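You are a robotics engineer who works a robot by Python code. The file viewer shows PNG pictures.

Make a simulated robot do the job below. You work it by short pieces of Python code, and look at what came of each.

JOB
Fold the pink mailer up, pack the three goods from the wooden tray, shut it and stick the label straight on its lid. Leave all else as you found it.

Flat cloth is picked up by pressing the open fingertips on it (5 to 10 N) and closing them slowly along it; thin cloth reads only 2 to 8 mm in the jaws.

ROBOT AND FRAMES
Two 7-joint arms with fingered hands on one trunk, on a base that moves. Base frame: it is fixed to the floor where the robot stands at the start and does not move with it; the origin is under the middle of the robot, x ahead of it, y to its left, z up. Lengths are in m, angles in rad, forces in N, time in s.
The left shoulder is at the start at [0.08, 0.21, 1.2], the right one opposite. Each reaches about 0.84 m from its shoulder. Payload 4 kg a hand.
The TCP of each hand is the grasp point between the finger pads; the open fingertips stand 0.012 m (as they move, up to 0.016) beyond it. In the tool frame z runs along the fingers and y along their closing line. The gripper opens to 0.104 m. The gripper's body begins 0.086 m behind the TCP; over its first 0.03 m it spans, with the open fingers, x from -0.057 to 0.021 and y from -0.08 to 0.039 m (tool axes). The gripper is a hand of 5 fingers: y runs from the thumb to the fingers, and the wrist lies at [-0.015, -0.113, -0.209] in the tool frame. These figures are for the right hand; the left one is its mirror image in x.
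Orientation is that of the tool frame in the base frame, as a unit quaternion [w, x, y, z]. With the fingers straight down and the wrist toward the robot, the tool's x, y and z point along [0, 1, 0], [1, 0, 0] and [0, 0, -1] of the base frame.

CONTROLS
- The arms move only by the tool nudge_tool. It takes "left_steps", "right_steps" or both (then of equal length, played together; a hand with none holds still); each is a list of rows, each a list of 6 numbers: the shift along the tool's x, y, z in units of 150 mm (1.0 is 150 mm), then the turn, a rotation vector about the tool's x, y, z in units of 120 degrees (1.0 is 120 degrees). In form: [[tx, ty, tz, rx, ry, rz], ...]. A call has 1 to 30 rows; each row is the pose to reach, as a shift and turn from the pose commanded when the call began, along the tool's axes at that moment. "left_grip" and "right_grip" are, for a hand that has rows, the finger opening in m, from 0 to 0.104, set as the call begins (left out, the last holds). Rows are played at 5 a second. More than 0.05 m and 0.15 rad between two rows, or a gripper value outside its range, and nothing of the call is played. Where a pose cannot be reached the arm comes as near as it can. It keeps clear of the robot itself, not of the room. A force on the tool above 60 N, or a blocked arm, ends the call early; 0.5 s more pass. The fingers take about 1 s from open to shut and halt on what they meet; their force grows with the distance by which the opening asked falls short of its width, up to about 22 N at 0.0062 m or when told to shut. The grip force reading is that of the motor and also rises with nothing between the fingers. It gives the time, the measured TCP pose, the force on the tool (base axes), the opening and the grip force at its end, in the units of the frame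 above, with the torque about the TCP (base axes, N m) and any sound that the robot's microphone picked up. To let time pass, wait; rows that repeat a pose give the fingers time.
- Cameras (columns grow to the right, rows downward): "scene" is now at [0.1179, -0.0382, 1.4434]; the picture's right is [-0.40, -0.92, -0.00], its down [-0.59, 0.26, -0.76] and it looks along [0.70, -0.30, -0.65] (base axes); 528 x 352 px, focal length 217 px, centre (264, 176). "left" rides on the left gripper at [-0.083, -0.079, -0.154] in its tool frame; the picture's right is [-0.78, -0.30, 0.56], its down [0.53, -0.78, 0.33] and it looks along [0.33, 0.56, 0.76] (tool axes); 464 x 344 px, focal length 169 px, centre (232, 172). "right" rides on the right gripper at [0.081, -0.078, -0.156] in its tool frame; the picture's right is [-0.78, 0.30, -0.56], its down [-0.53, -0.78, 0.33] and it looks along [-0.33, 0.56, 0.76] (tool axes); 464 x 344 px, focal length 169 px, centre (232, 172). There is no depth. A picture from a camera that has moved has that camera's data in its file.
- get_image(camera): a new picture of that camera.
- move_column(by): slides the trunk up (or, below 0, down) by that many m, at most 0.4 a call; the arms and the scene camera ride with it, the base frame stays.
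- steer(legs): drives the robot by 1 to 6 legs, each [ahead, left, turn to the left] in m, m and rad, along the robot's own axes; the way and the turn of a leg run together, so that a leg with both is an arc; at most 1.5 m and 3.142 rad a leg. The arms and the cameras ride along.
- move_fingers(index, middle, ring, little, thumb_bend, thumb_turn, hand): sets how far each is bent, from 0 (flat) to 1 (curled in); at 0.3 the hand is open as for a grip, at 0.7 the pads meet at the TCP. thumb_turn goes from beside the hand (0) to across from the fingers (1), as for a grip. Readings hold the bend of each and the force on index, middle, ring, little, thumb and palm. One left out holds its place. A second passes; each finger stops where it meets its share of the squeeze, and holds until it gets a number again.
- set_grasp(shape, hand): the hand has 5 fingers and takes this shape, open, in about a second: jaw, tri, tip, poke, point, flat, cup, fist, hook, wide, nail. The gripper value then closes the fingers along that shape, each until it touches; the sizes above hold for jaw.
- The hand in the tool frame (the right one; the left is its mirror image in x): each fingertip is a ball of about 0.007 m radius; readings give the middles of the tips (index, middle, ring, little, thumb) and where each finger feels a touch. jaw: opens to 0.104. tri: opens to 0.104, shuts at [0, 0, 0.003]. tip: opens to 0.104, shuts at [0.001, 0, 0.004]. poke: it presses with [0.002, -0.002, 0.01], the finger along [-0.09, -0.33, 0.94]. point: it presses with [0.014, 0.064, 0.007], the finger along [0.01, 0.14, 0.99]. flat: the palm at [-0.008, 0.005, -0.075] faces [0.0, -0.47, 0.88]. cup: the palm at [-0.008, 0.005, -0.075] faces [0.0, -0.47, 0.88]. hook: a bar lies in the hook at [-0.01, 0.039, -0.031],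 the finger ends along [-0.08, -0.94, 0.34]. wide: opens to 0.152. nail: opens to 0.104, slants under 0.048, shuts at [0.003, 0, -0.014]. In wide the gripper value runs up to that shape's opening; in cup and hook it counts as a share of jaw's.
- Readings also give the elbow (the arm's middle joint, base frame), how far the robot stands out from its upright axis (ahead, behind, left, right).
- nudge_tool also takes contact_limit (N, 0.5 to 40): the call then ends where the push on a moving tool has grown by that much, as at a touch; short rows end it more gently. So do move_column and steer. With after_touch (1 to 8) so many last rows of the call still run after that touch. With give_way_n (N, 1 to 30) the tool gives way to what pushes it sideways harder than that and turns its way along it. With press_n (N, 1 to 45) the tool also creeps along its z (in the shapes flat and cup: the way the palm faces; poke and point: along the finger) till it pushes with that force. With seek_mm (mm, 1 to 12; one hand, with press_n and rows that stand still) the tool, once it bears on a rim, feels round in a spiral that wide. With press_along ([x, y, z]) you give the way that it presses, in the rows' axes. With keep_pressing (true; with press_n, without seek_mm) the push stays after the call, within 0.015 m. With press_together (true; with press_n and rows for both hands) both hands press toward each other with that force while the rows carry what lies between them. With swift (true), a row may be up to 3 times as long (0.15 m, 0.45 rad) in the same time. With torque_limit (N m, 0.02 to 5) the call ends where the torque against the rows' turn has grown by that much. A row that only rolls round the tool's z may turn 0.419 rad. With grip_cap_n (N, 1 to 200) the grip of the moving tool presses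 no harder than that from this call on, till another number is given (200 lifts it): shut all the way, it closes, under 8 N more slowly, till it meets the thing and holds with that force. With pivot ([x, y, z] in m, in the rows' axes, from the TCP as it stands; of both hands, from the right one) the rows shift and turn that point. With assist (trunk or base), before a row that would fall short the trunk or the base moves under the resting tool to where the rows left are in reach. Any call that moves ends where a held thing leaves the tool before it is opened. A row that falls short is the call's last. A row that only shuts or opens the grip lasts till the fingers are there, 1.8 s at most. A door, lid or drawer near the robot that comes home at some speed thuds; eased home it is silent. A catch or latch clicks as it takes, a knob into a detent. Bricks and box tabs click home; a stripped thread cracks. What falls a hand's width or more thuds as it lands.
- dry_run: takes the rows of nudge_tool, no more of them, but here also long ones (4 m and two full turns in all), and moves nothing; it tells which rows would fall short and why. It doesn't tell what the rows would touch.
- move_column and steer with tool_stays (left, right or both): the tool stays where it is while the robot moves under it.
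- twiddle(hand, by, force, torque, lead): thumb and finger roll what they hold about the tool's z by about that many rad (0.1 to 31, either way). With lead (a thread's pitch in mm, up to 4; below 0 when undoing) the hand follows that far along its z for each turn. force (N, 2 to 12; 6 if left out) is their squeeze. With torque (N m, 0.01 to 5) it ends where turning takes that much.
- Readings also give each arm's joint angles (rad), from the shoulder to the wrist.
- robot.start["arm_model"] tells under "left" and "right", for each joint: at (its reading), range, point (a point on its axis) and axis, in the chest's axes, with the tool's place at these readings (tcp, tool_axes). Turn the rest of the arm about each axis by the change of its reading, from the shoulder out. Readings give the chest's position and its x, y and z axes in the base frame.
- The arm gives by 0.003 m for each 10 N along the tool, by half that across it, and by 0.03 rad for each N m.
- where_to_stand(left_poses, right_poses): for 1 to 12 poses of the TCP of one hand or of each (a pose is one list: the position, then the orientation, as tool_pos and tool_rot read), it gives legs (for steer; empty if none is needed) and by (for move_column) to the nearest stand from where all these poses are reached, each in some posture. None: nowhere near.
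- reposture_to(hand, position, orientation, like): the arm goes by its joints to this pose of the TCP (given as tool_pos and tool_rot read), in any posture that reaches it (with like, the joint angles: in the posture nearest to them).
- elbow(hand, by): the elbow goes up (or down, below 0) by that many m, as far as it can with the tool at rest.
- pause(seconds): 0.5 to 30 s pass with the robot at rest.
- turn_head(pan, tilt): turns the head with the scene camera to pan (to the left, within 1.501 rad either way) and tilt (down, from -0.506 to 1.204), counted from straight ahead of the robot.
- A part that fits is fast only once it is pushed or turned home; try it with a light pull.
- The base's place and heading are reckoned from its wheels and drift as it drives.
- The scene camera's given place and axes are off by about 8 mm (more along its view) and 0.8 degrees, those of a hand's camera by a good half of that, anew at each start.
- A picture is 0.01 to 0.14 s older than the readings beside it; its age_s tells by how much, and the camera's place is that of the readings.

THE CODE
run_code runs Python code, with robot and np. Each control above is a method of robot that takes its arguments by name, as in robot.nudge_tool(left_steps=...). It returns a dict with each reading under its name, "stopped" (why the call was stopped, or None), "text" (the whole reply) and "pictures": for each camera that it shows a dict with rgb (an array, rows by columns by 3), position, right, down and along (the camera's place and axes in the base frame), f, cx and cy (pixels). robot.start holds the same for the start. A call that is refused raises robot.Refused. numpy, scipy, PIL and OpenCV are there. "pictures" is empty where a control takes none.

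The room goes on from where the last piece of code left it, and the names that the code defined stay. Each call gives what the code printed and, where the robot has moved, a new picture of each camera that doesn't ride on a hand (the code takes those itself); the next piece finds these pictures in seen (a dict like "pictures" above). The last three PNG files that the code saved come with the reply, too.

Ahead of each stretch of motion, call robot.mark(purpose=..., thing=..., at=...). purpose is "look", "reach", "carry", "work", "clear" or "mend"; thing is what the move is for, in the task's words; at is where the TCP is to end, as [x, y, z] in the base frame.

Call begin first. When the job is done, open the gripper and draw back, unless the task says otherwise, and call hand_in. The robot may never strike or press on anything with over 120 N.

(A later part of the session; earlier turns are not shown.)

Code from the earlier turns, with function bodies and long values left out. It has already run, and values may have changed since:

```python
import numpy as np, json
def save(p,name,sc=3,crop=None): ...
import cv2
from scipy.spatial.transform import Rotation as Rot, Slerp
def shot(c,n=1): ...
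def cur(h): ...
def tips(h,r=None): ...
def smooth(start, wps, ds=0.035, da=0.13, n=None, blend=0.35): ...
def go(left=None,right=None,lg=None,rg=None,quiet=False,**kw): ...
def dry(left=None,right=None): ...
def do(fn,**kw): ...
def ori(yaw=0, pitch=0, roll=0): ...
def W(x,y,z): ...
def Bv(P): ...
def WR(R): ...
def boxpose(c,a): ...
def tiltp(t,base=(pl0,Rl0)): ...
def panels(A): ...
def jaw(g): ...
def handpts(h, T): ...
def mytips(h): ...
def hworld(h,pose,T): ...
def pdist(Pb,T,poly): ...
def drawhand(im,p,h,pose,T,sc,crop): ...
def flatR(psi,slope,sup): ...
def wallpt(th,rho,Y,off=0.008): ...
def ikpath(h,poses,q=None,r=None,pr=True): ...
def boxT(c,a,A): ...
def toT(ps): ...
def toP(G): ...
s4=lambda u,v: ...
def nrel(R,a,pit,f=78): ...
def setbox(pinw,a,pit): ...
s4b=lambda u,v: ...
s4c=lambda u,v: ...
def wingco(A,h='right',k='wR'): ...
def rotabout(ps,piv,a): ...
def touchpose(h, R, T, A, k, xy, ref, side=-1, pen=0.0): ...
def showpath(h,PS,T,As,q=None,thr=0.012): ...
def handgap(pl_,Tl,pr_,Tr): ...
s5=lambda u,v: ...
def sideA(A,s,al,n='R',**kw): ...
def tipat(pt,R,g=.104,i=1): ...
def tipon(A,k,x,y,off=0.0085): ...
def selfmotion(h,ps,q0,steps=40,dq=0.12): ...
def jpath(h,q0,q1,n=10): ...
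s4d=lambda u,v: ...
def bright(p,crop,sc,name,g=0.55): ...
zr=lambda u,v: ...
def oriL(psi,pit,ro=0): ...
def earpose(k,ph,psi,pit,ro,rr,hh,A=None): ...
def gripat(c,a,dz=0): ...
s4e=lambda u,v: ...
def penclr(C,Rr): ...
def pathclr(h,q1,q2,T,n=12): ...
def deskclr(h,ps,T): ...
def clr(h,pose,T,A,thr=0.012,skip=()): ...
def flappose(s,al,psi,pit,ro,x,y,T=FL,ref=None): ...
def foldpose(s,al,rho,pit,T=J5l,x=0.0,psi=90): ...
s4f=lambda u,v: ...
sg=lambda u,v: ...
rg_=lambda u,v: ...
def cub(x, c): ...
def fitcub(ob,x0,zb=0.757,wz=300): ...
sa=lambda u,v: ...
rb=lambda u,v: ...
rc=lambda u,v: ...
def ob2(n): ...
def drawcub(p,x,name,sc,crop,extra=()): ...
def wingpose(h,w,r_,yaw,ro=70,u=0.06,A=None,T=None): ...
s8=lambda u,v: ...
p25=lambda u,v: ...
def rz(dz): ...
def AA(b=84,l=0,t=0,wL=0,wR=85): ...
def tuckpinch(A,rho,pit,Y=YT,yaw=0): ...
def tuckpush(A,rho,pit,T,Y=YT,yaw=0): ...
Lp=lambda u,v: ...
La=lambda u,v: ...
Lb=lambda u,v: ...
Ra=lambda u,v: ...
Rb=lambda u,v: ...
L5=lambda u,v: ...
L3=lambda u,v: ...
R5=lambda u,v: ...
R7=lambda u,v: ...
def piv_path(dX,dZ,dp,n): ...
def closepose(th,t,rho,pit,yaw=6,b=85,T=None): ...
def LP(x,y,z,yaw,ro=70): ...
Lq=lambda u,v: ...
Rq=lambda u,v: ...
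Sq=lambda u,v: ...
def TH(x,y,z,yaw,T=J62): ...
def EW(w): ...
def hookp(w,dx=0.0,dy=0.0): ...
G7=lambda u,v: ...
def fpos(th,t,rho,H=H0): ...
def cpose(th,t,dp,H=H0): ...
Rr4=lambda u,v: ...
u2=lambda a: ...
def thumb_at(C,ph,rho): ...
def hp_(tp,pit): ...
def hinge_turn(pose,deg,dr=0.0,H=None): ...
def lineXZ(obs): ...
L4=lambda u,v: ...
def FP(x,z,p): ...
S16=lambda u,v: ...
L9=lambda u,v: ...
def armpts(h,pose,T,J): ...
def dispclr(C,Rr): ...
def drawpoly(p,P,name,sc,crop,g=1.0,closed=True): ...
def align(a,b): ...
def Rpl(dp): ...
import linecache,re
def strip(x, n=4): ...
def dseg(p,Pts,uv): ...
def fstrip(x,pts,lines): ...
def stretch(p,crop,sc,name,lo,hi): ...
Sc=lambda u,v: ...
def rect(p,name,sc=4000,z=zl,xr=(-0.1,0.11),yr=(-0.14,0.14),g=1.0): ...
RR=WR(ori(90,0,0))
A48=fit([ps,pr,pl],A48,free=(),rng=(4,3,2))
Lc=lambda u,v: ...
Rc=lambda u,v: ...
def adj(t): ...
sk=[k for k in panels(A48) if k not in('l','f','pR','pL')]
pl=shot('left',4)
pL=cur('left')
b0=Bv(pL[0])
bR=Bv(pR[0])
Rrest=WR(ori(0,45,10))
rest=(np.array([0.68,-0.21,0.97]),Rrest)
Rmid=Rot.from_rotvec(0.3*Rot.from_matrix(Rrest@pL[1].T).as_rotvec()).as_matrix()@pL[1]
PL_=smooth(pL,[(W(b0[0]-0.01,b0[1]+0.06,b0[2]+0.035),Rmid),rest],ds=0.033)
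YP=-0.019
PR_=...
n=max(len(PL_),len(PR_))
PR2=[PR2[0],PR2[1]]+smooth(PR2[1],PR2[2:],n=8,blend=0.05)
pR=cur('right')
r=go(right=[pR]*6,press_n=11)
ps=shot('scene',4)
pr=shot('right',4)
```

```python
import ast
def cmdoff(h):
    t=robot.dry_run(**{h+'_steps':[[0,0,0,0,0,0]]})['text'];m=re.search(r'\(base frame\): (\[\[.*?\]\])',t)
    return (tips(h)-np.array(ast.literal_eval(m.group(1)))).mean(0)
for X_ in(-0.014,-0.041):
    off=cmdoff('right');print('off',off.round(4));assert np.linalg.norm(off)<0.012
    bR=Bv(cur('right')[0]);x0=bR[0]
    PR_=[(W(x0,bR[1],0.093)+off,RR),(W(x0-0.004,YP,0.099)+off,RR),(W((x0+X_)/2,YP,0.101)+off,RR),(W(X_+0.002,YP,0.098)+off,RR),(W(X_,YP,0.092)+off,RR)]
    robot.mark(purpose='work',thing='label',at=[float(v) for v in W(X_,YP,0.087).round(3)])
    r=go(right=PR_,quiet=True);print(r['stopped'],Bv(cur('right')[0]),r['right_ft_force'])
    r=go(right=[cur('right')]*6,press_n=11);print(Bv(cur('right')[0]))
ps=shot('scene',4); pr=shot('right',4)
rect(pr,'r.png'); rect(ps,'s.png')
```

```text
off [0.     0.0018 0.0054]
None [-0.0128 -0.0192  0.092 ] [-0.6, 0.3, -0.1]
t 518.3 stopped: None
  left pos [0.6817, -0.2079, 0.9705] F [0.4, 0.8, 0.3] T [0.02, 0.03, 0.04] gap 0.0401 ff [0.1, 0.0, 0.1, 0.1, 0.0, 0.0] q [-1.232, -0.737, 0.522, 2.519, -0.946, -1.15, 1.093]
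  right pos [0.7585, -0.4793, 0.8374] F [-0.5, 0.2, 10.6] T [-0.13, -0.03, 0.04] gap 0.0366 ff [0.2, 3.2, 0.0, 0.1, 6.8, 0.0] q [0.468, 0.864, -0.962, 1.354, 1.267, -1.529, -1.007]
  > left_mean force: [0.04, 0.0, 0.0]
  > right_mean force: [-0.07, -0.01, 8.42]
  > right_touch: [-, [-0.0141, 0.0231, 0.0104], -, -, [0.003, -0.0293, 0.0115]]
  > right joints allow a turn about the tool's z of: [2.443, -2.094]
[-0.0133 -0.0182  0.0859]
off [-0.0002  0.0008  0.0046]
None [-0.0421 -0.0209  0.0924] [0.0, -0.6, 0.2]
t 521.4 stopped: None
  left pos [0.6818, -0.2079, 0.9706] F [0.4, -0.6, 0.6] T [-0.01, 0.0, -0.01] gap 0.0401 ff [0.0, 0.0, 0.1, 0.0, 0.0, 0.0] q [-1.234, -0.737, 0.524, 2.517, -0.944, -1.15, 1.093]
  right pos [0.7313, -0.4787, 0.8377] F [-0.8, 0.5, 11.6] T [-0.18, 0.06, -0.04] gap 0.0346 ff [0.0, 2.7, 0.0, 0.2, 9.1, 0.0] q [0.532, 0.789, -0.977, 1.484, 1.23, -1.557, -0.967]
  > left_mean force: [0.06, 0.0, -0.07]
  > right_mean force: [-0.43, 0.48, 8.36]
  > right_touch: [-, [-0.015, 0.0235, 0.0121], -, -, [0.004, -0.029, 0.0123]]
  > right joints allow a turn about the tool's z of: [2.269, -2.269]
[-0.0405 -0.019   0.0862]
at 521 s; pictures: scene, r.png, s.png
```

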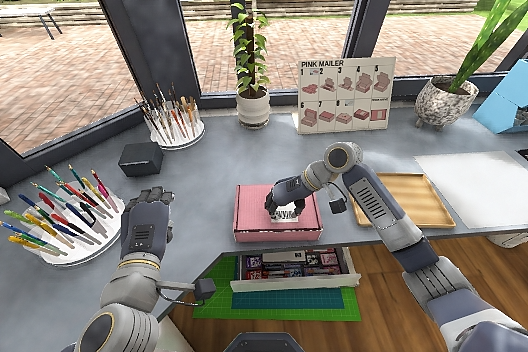

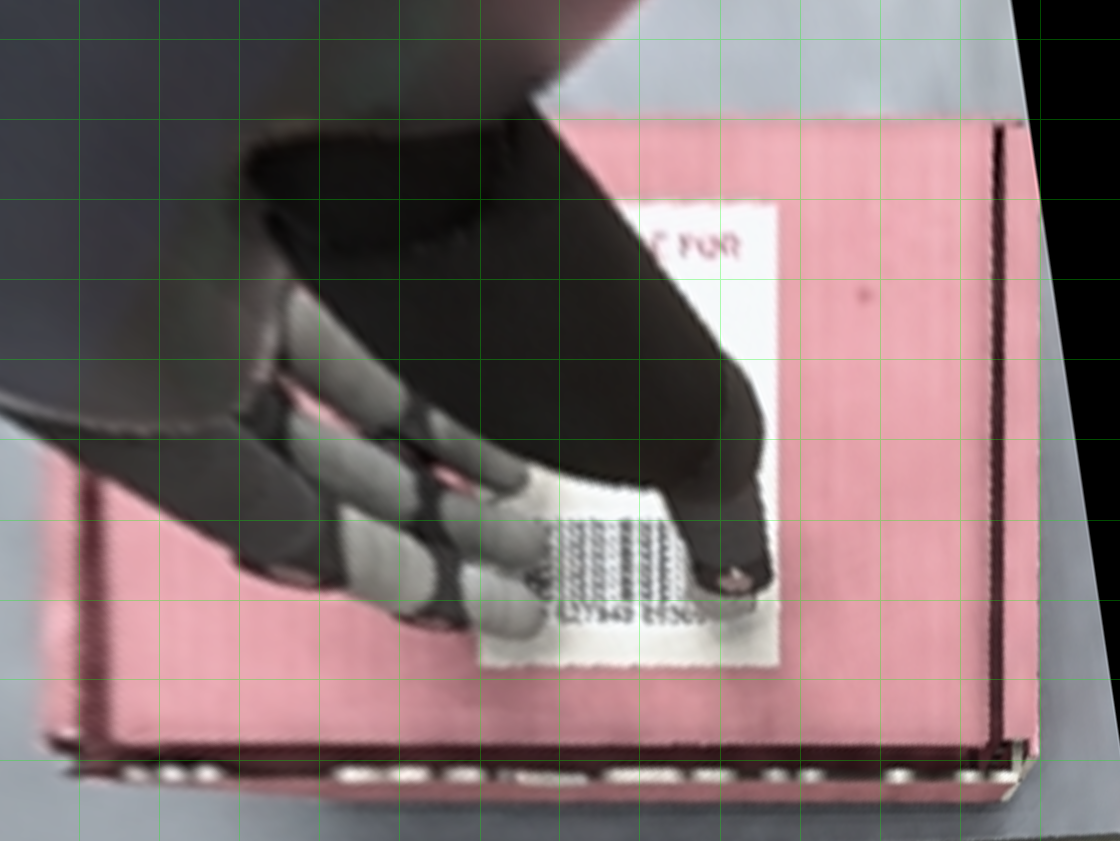

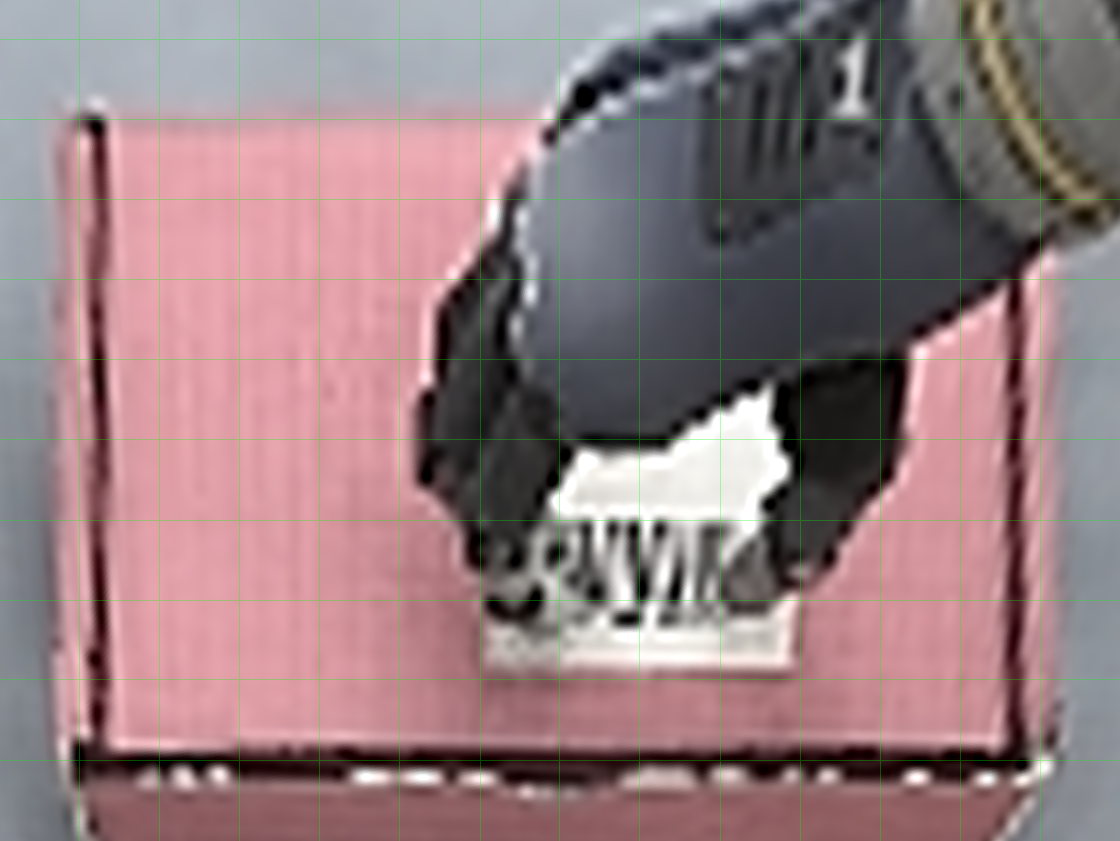

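```python
off=cmdoff('right');pR=cur('right');bR=Bv(pR[0])
endR=(np.array([0.775,-0.645,0.955]),WR(ori(78,5,0)))
p1=(W(bR[0],bR[1],0.097),RR)
PR_=[p1]+smooth(p1,[(W(bR[0]+0.003,bR[1]-0.01,0.135),RR),endR],ds=0.03)
PR_=[(p_[0]+off,p_[1]) for p_ in PR_]
dry(right=PR_)
robot.mark(purpose='clear',thing='pink mailer',at=[float(v) for v in endR[0].round(3)])
r=go(right=PR_[:2],quiet=True)
PR3=[(p_[0]-off,p_[1]) for p_ in PR_[2:]]
r=go(right=PR3,rg=0.08)
ps=shot('scene',6); pr=shot('right',6); pl=shot('left',4)
rect(pr,'r.png'); save(ps,'s.png',2); save(pr,'l.png',2)
```

```text
DRY every row is in reach
right fingertips at the last pose, as now bent (base frame): [[0.776, -0.618, 0.954], [0.792, -0.623, 0.954], [0.809, -0.628, 0.958], [0.824, -0.631, 0.971], [0.768, -0.668, 0.95]]
t 524.3 stopped: None
  left pos [0.6821, -0.2084, 0.9707] F [-0.6, 0.4, -0.8] T [0.01, 0.02, 0.01] gap 0.0401 ff [0.0, 0.0, 0.0, 0.1, 0.0, 0.0] q [-1.232, -0.738, 0.518, 2.52, -0.948, -1.152, 1.094]
  right pos [0.7743, -0.6485, 0.9568] F [-0.9, 0.9, 0.4] T [0.03, -0.02, -0.03] gap 0.0783 ff [0.0, 0.1, 0.0, 0.0, 0.0, 0.1] q [0.737, 1.059, -0.705, 1.297, 1.445, -1.803, -1.025]
  > right joints allow a turn about the tool's z of: [4.189, -1.92]
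at 524 s; pictures: scene, r.png, s.png, l.png
```

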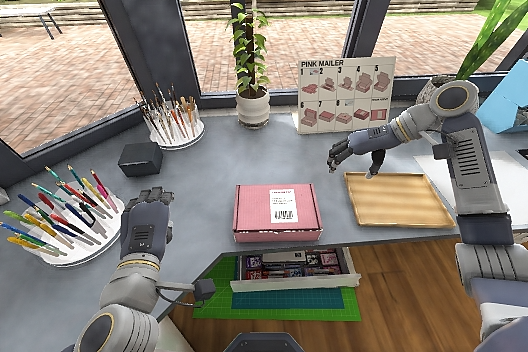

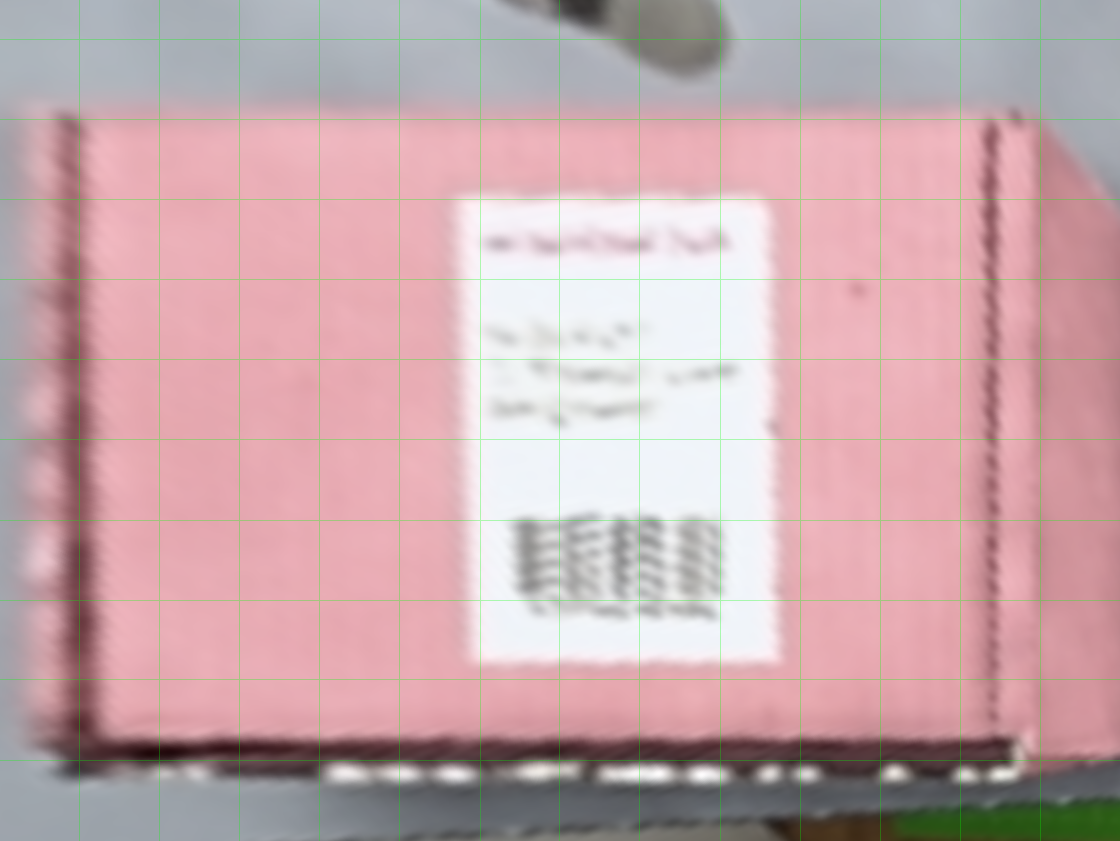

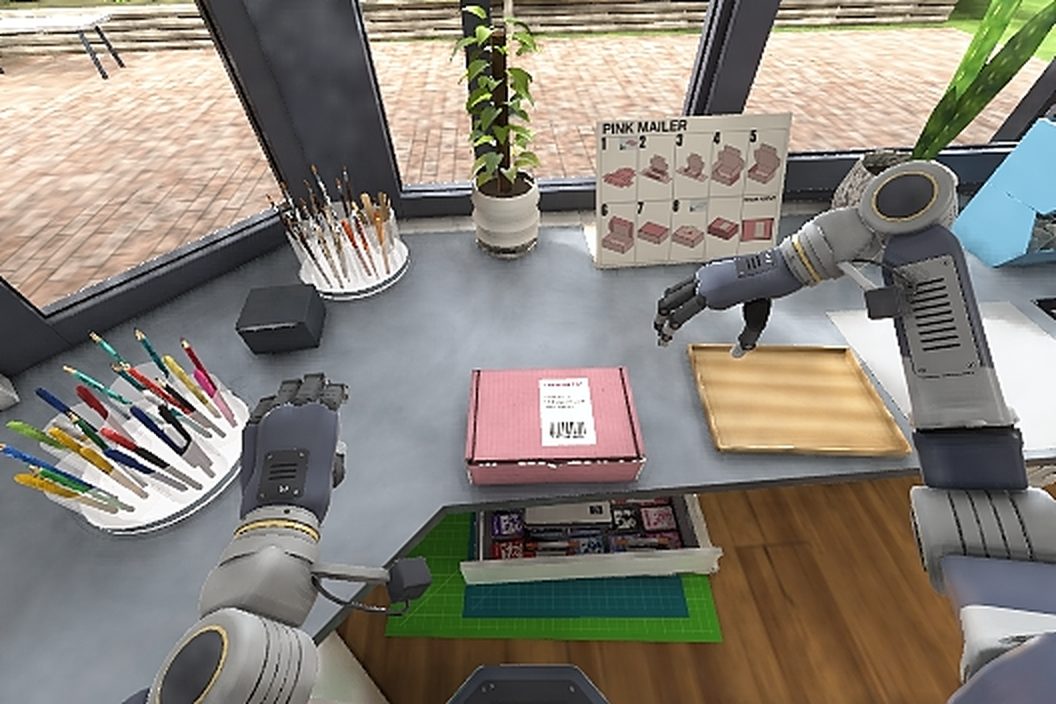

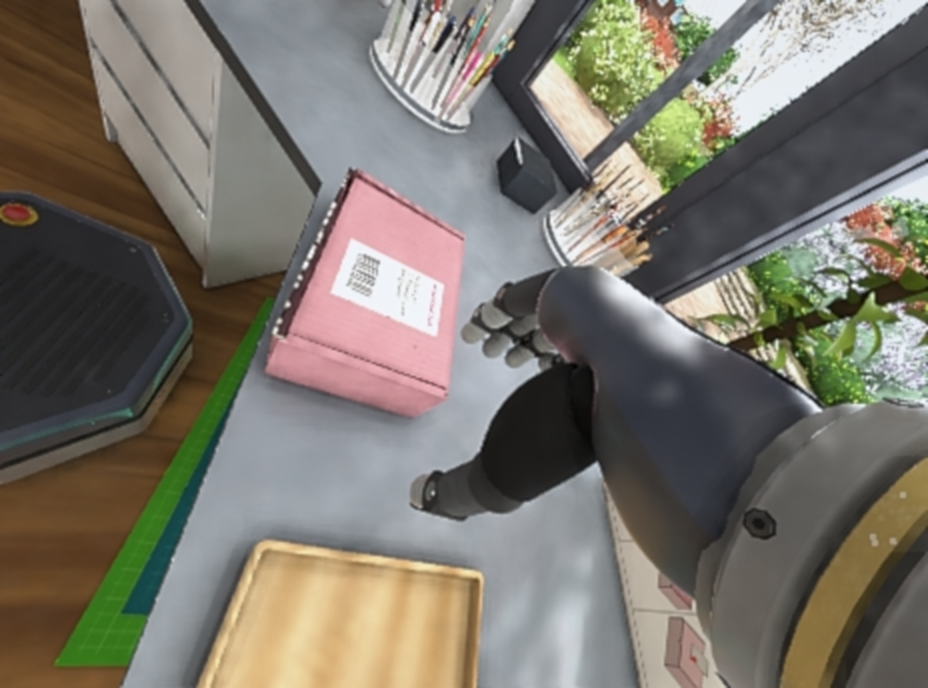

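```python
r=do('pause',seconds=3)
ps2=shot('scene',8); pr2=shot('right',8); pl2=shot('left',4)
def meas(p):
    im=rect(p,None,sc=4000).astype(float);g_=im[...,1]
    m=((g_>215)|((abs(im[...,0]-im[...,1])<22)))
    m[:150]=0;m[700:]=0;m[:,:400]=0;m[:,860:]=0
    m=cv2.morphologyEx(m.astype(np.uint8),cv2.MORPH_CLOSE,np.ones((15,15),np.uint8))
    c=max(cv2.findContours(m,cv2.RETR_EXTERNAL,cv2.CHAIN_APPROX_NONE)[0],key=cv2.contourArea)
    (cx,cy),(w,h),a=cv2.minAreaRect(c);return round(0.11-cy/4000,4),round(0.14-cx/4000,4),round(w/4000,4),round(h/4000,4),round(a,1)
print(meas(ps2),meas(pr2))
print('diff',np.abs(ps2['rgb'][175:250,225:335].astype(float)-ps['rgb'][175:250,225:335]).mean())
bright(ps2,(225,175,335,250),9,'s.png',1.0); bright(pr2,(120,75,250,220),7,'r.png',1.0); bright(ps2,(295,52,400,138),9,'l.png',1.0)
print(r['text'][-300:])
```

```text
t 527.3 stopped: None
  left pos [0.6821, -0.2085, 0.9707] F [0.2, 0.6, 0.1] T [0.02, 0.01, -0.01] gap 0.0401 ff [0.1, 0.0, 0.0, 0.1, 0.0, 0.0] q [-1.232, -0.738, 0.518, 2.52, -0.948, -1.152, 1.094]
  right pos [0.7743, -0.6483, 0.9565] F [0.4, 0.4, 0.1] T [-0.02, 0.0, -0.05] gap 0.0783 ff [0.0, 0.1, 0.0, 0.1, 0.1, 0.0] q [0.737, 1.059, -0.705, 1.297, 1.445, -1.801, -1.025]
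  > left_mean force: [0.2, -0.09, 0.03]
  > right_mean force: [-0.08, 0.06, -0.07]
(0.0015, -0.0197, 0.119, 0.0785, 90.0) (0.0027, -0.0144, 0.1178, 0.0785, 88.8)
diff 2.2876363636363637
.9872]
trunk travel left (down, up): [-0.526, 0.314]
robot x, y, heading: [0.2718, -0.3834, -0.077]
stands out: [0.584, 0.27, 0.481, 0.457]
chest position: [0.2761, -0.3815, 1.1505]
chest axes: [[0.997, -0.0774, -0.0019], [0.0774, 0.997, 0.0002], [0.0019, -0.0003, 1.0]]
head pan, tilt: [0.002, 0.85]
at 527 s; pictures: scene, s.png, r.png, l.png
```

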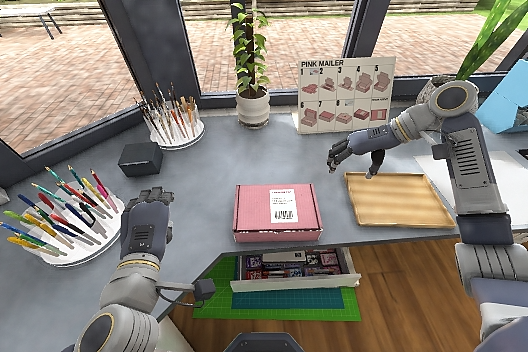

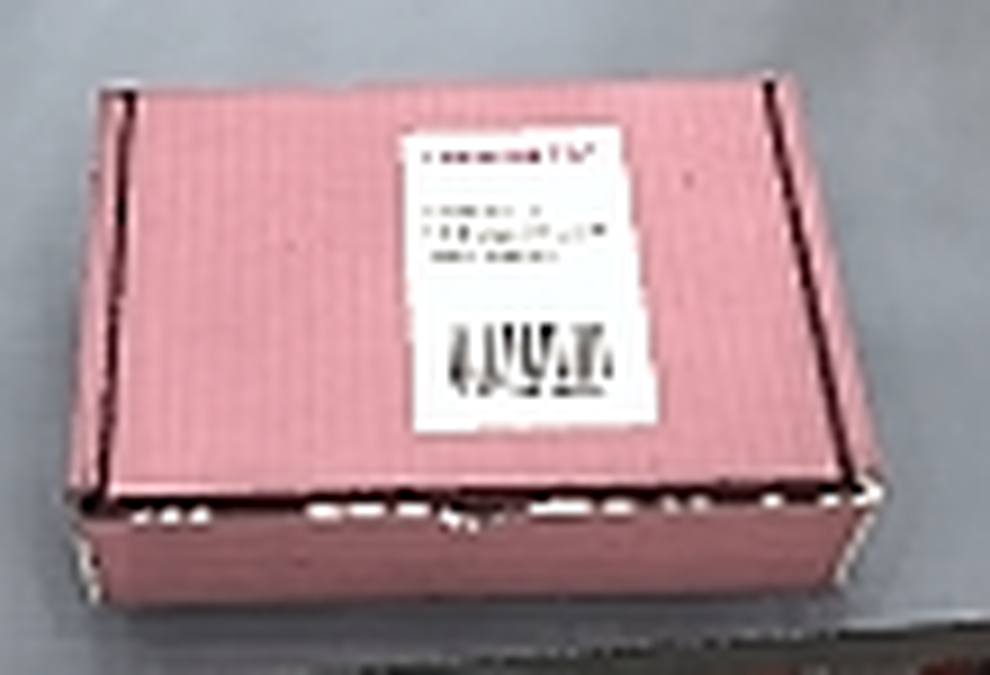

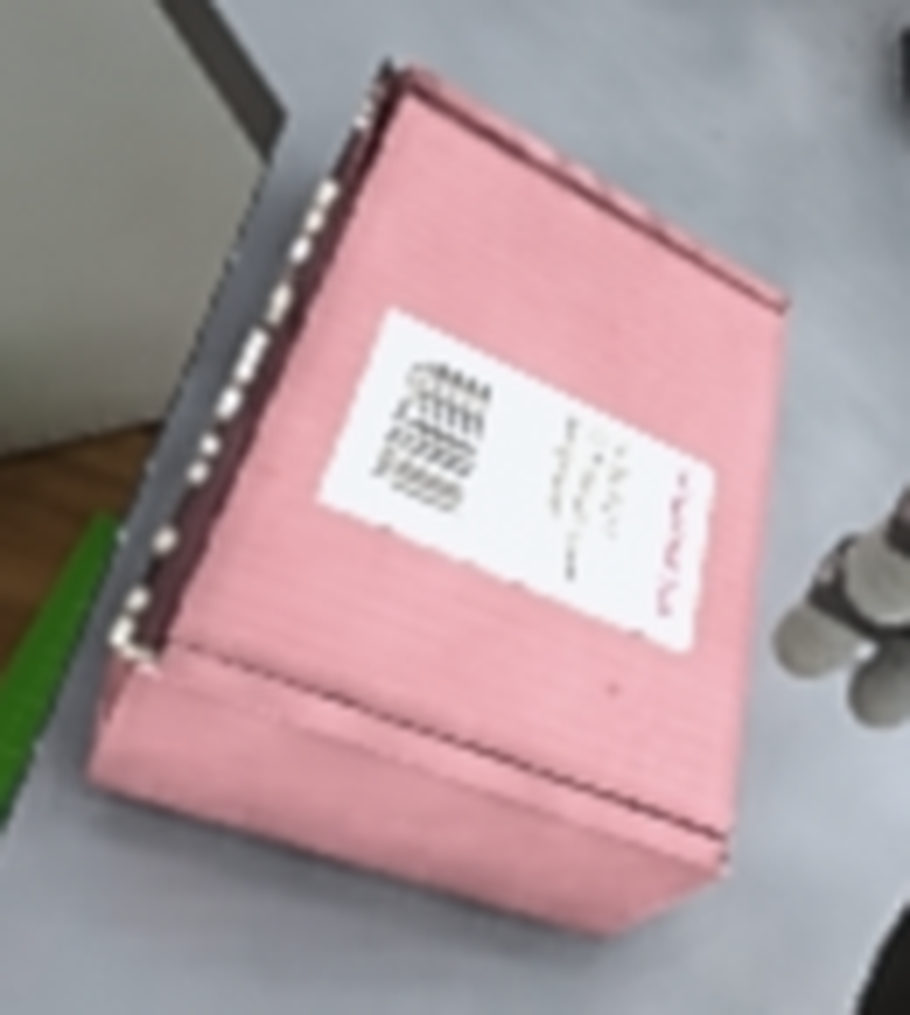

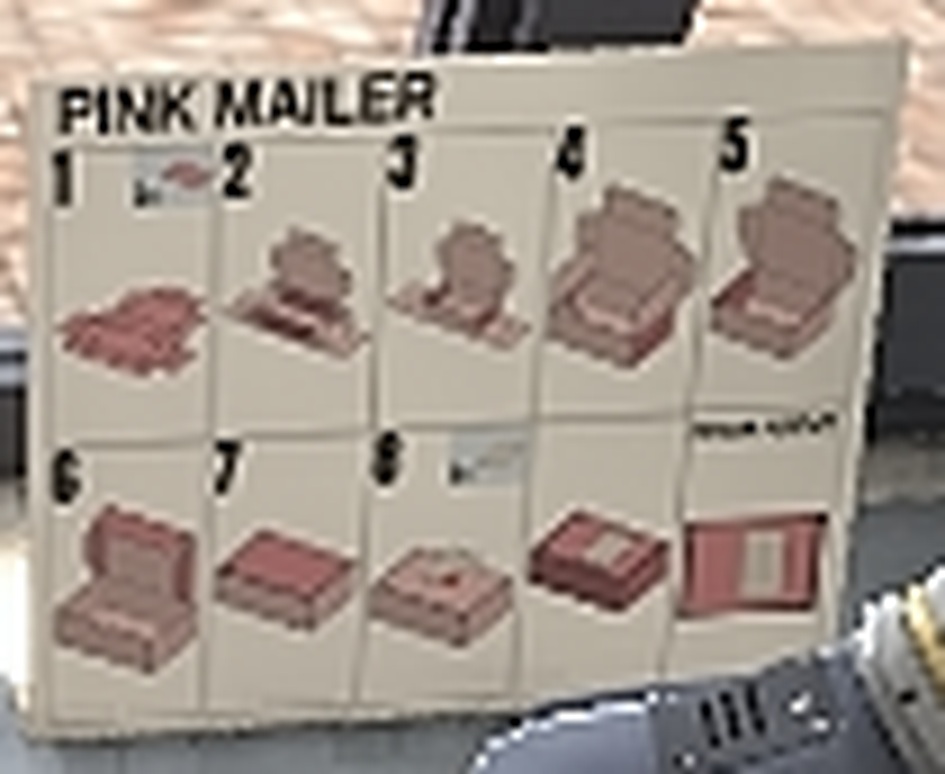

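Request:
hand_in()

```text
Handed in.
```

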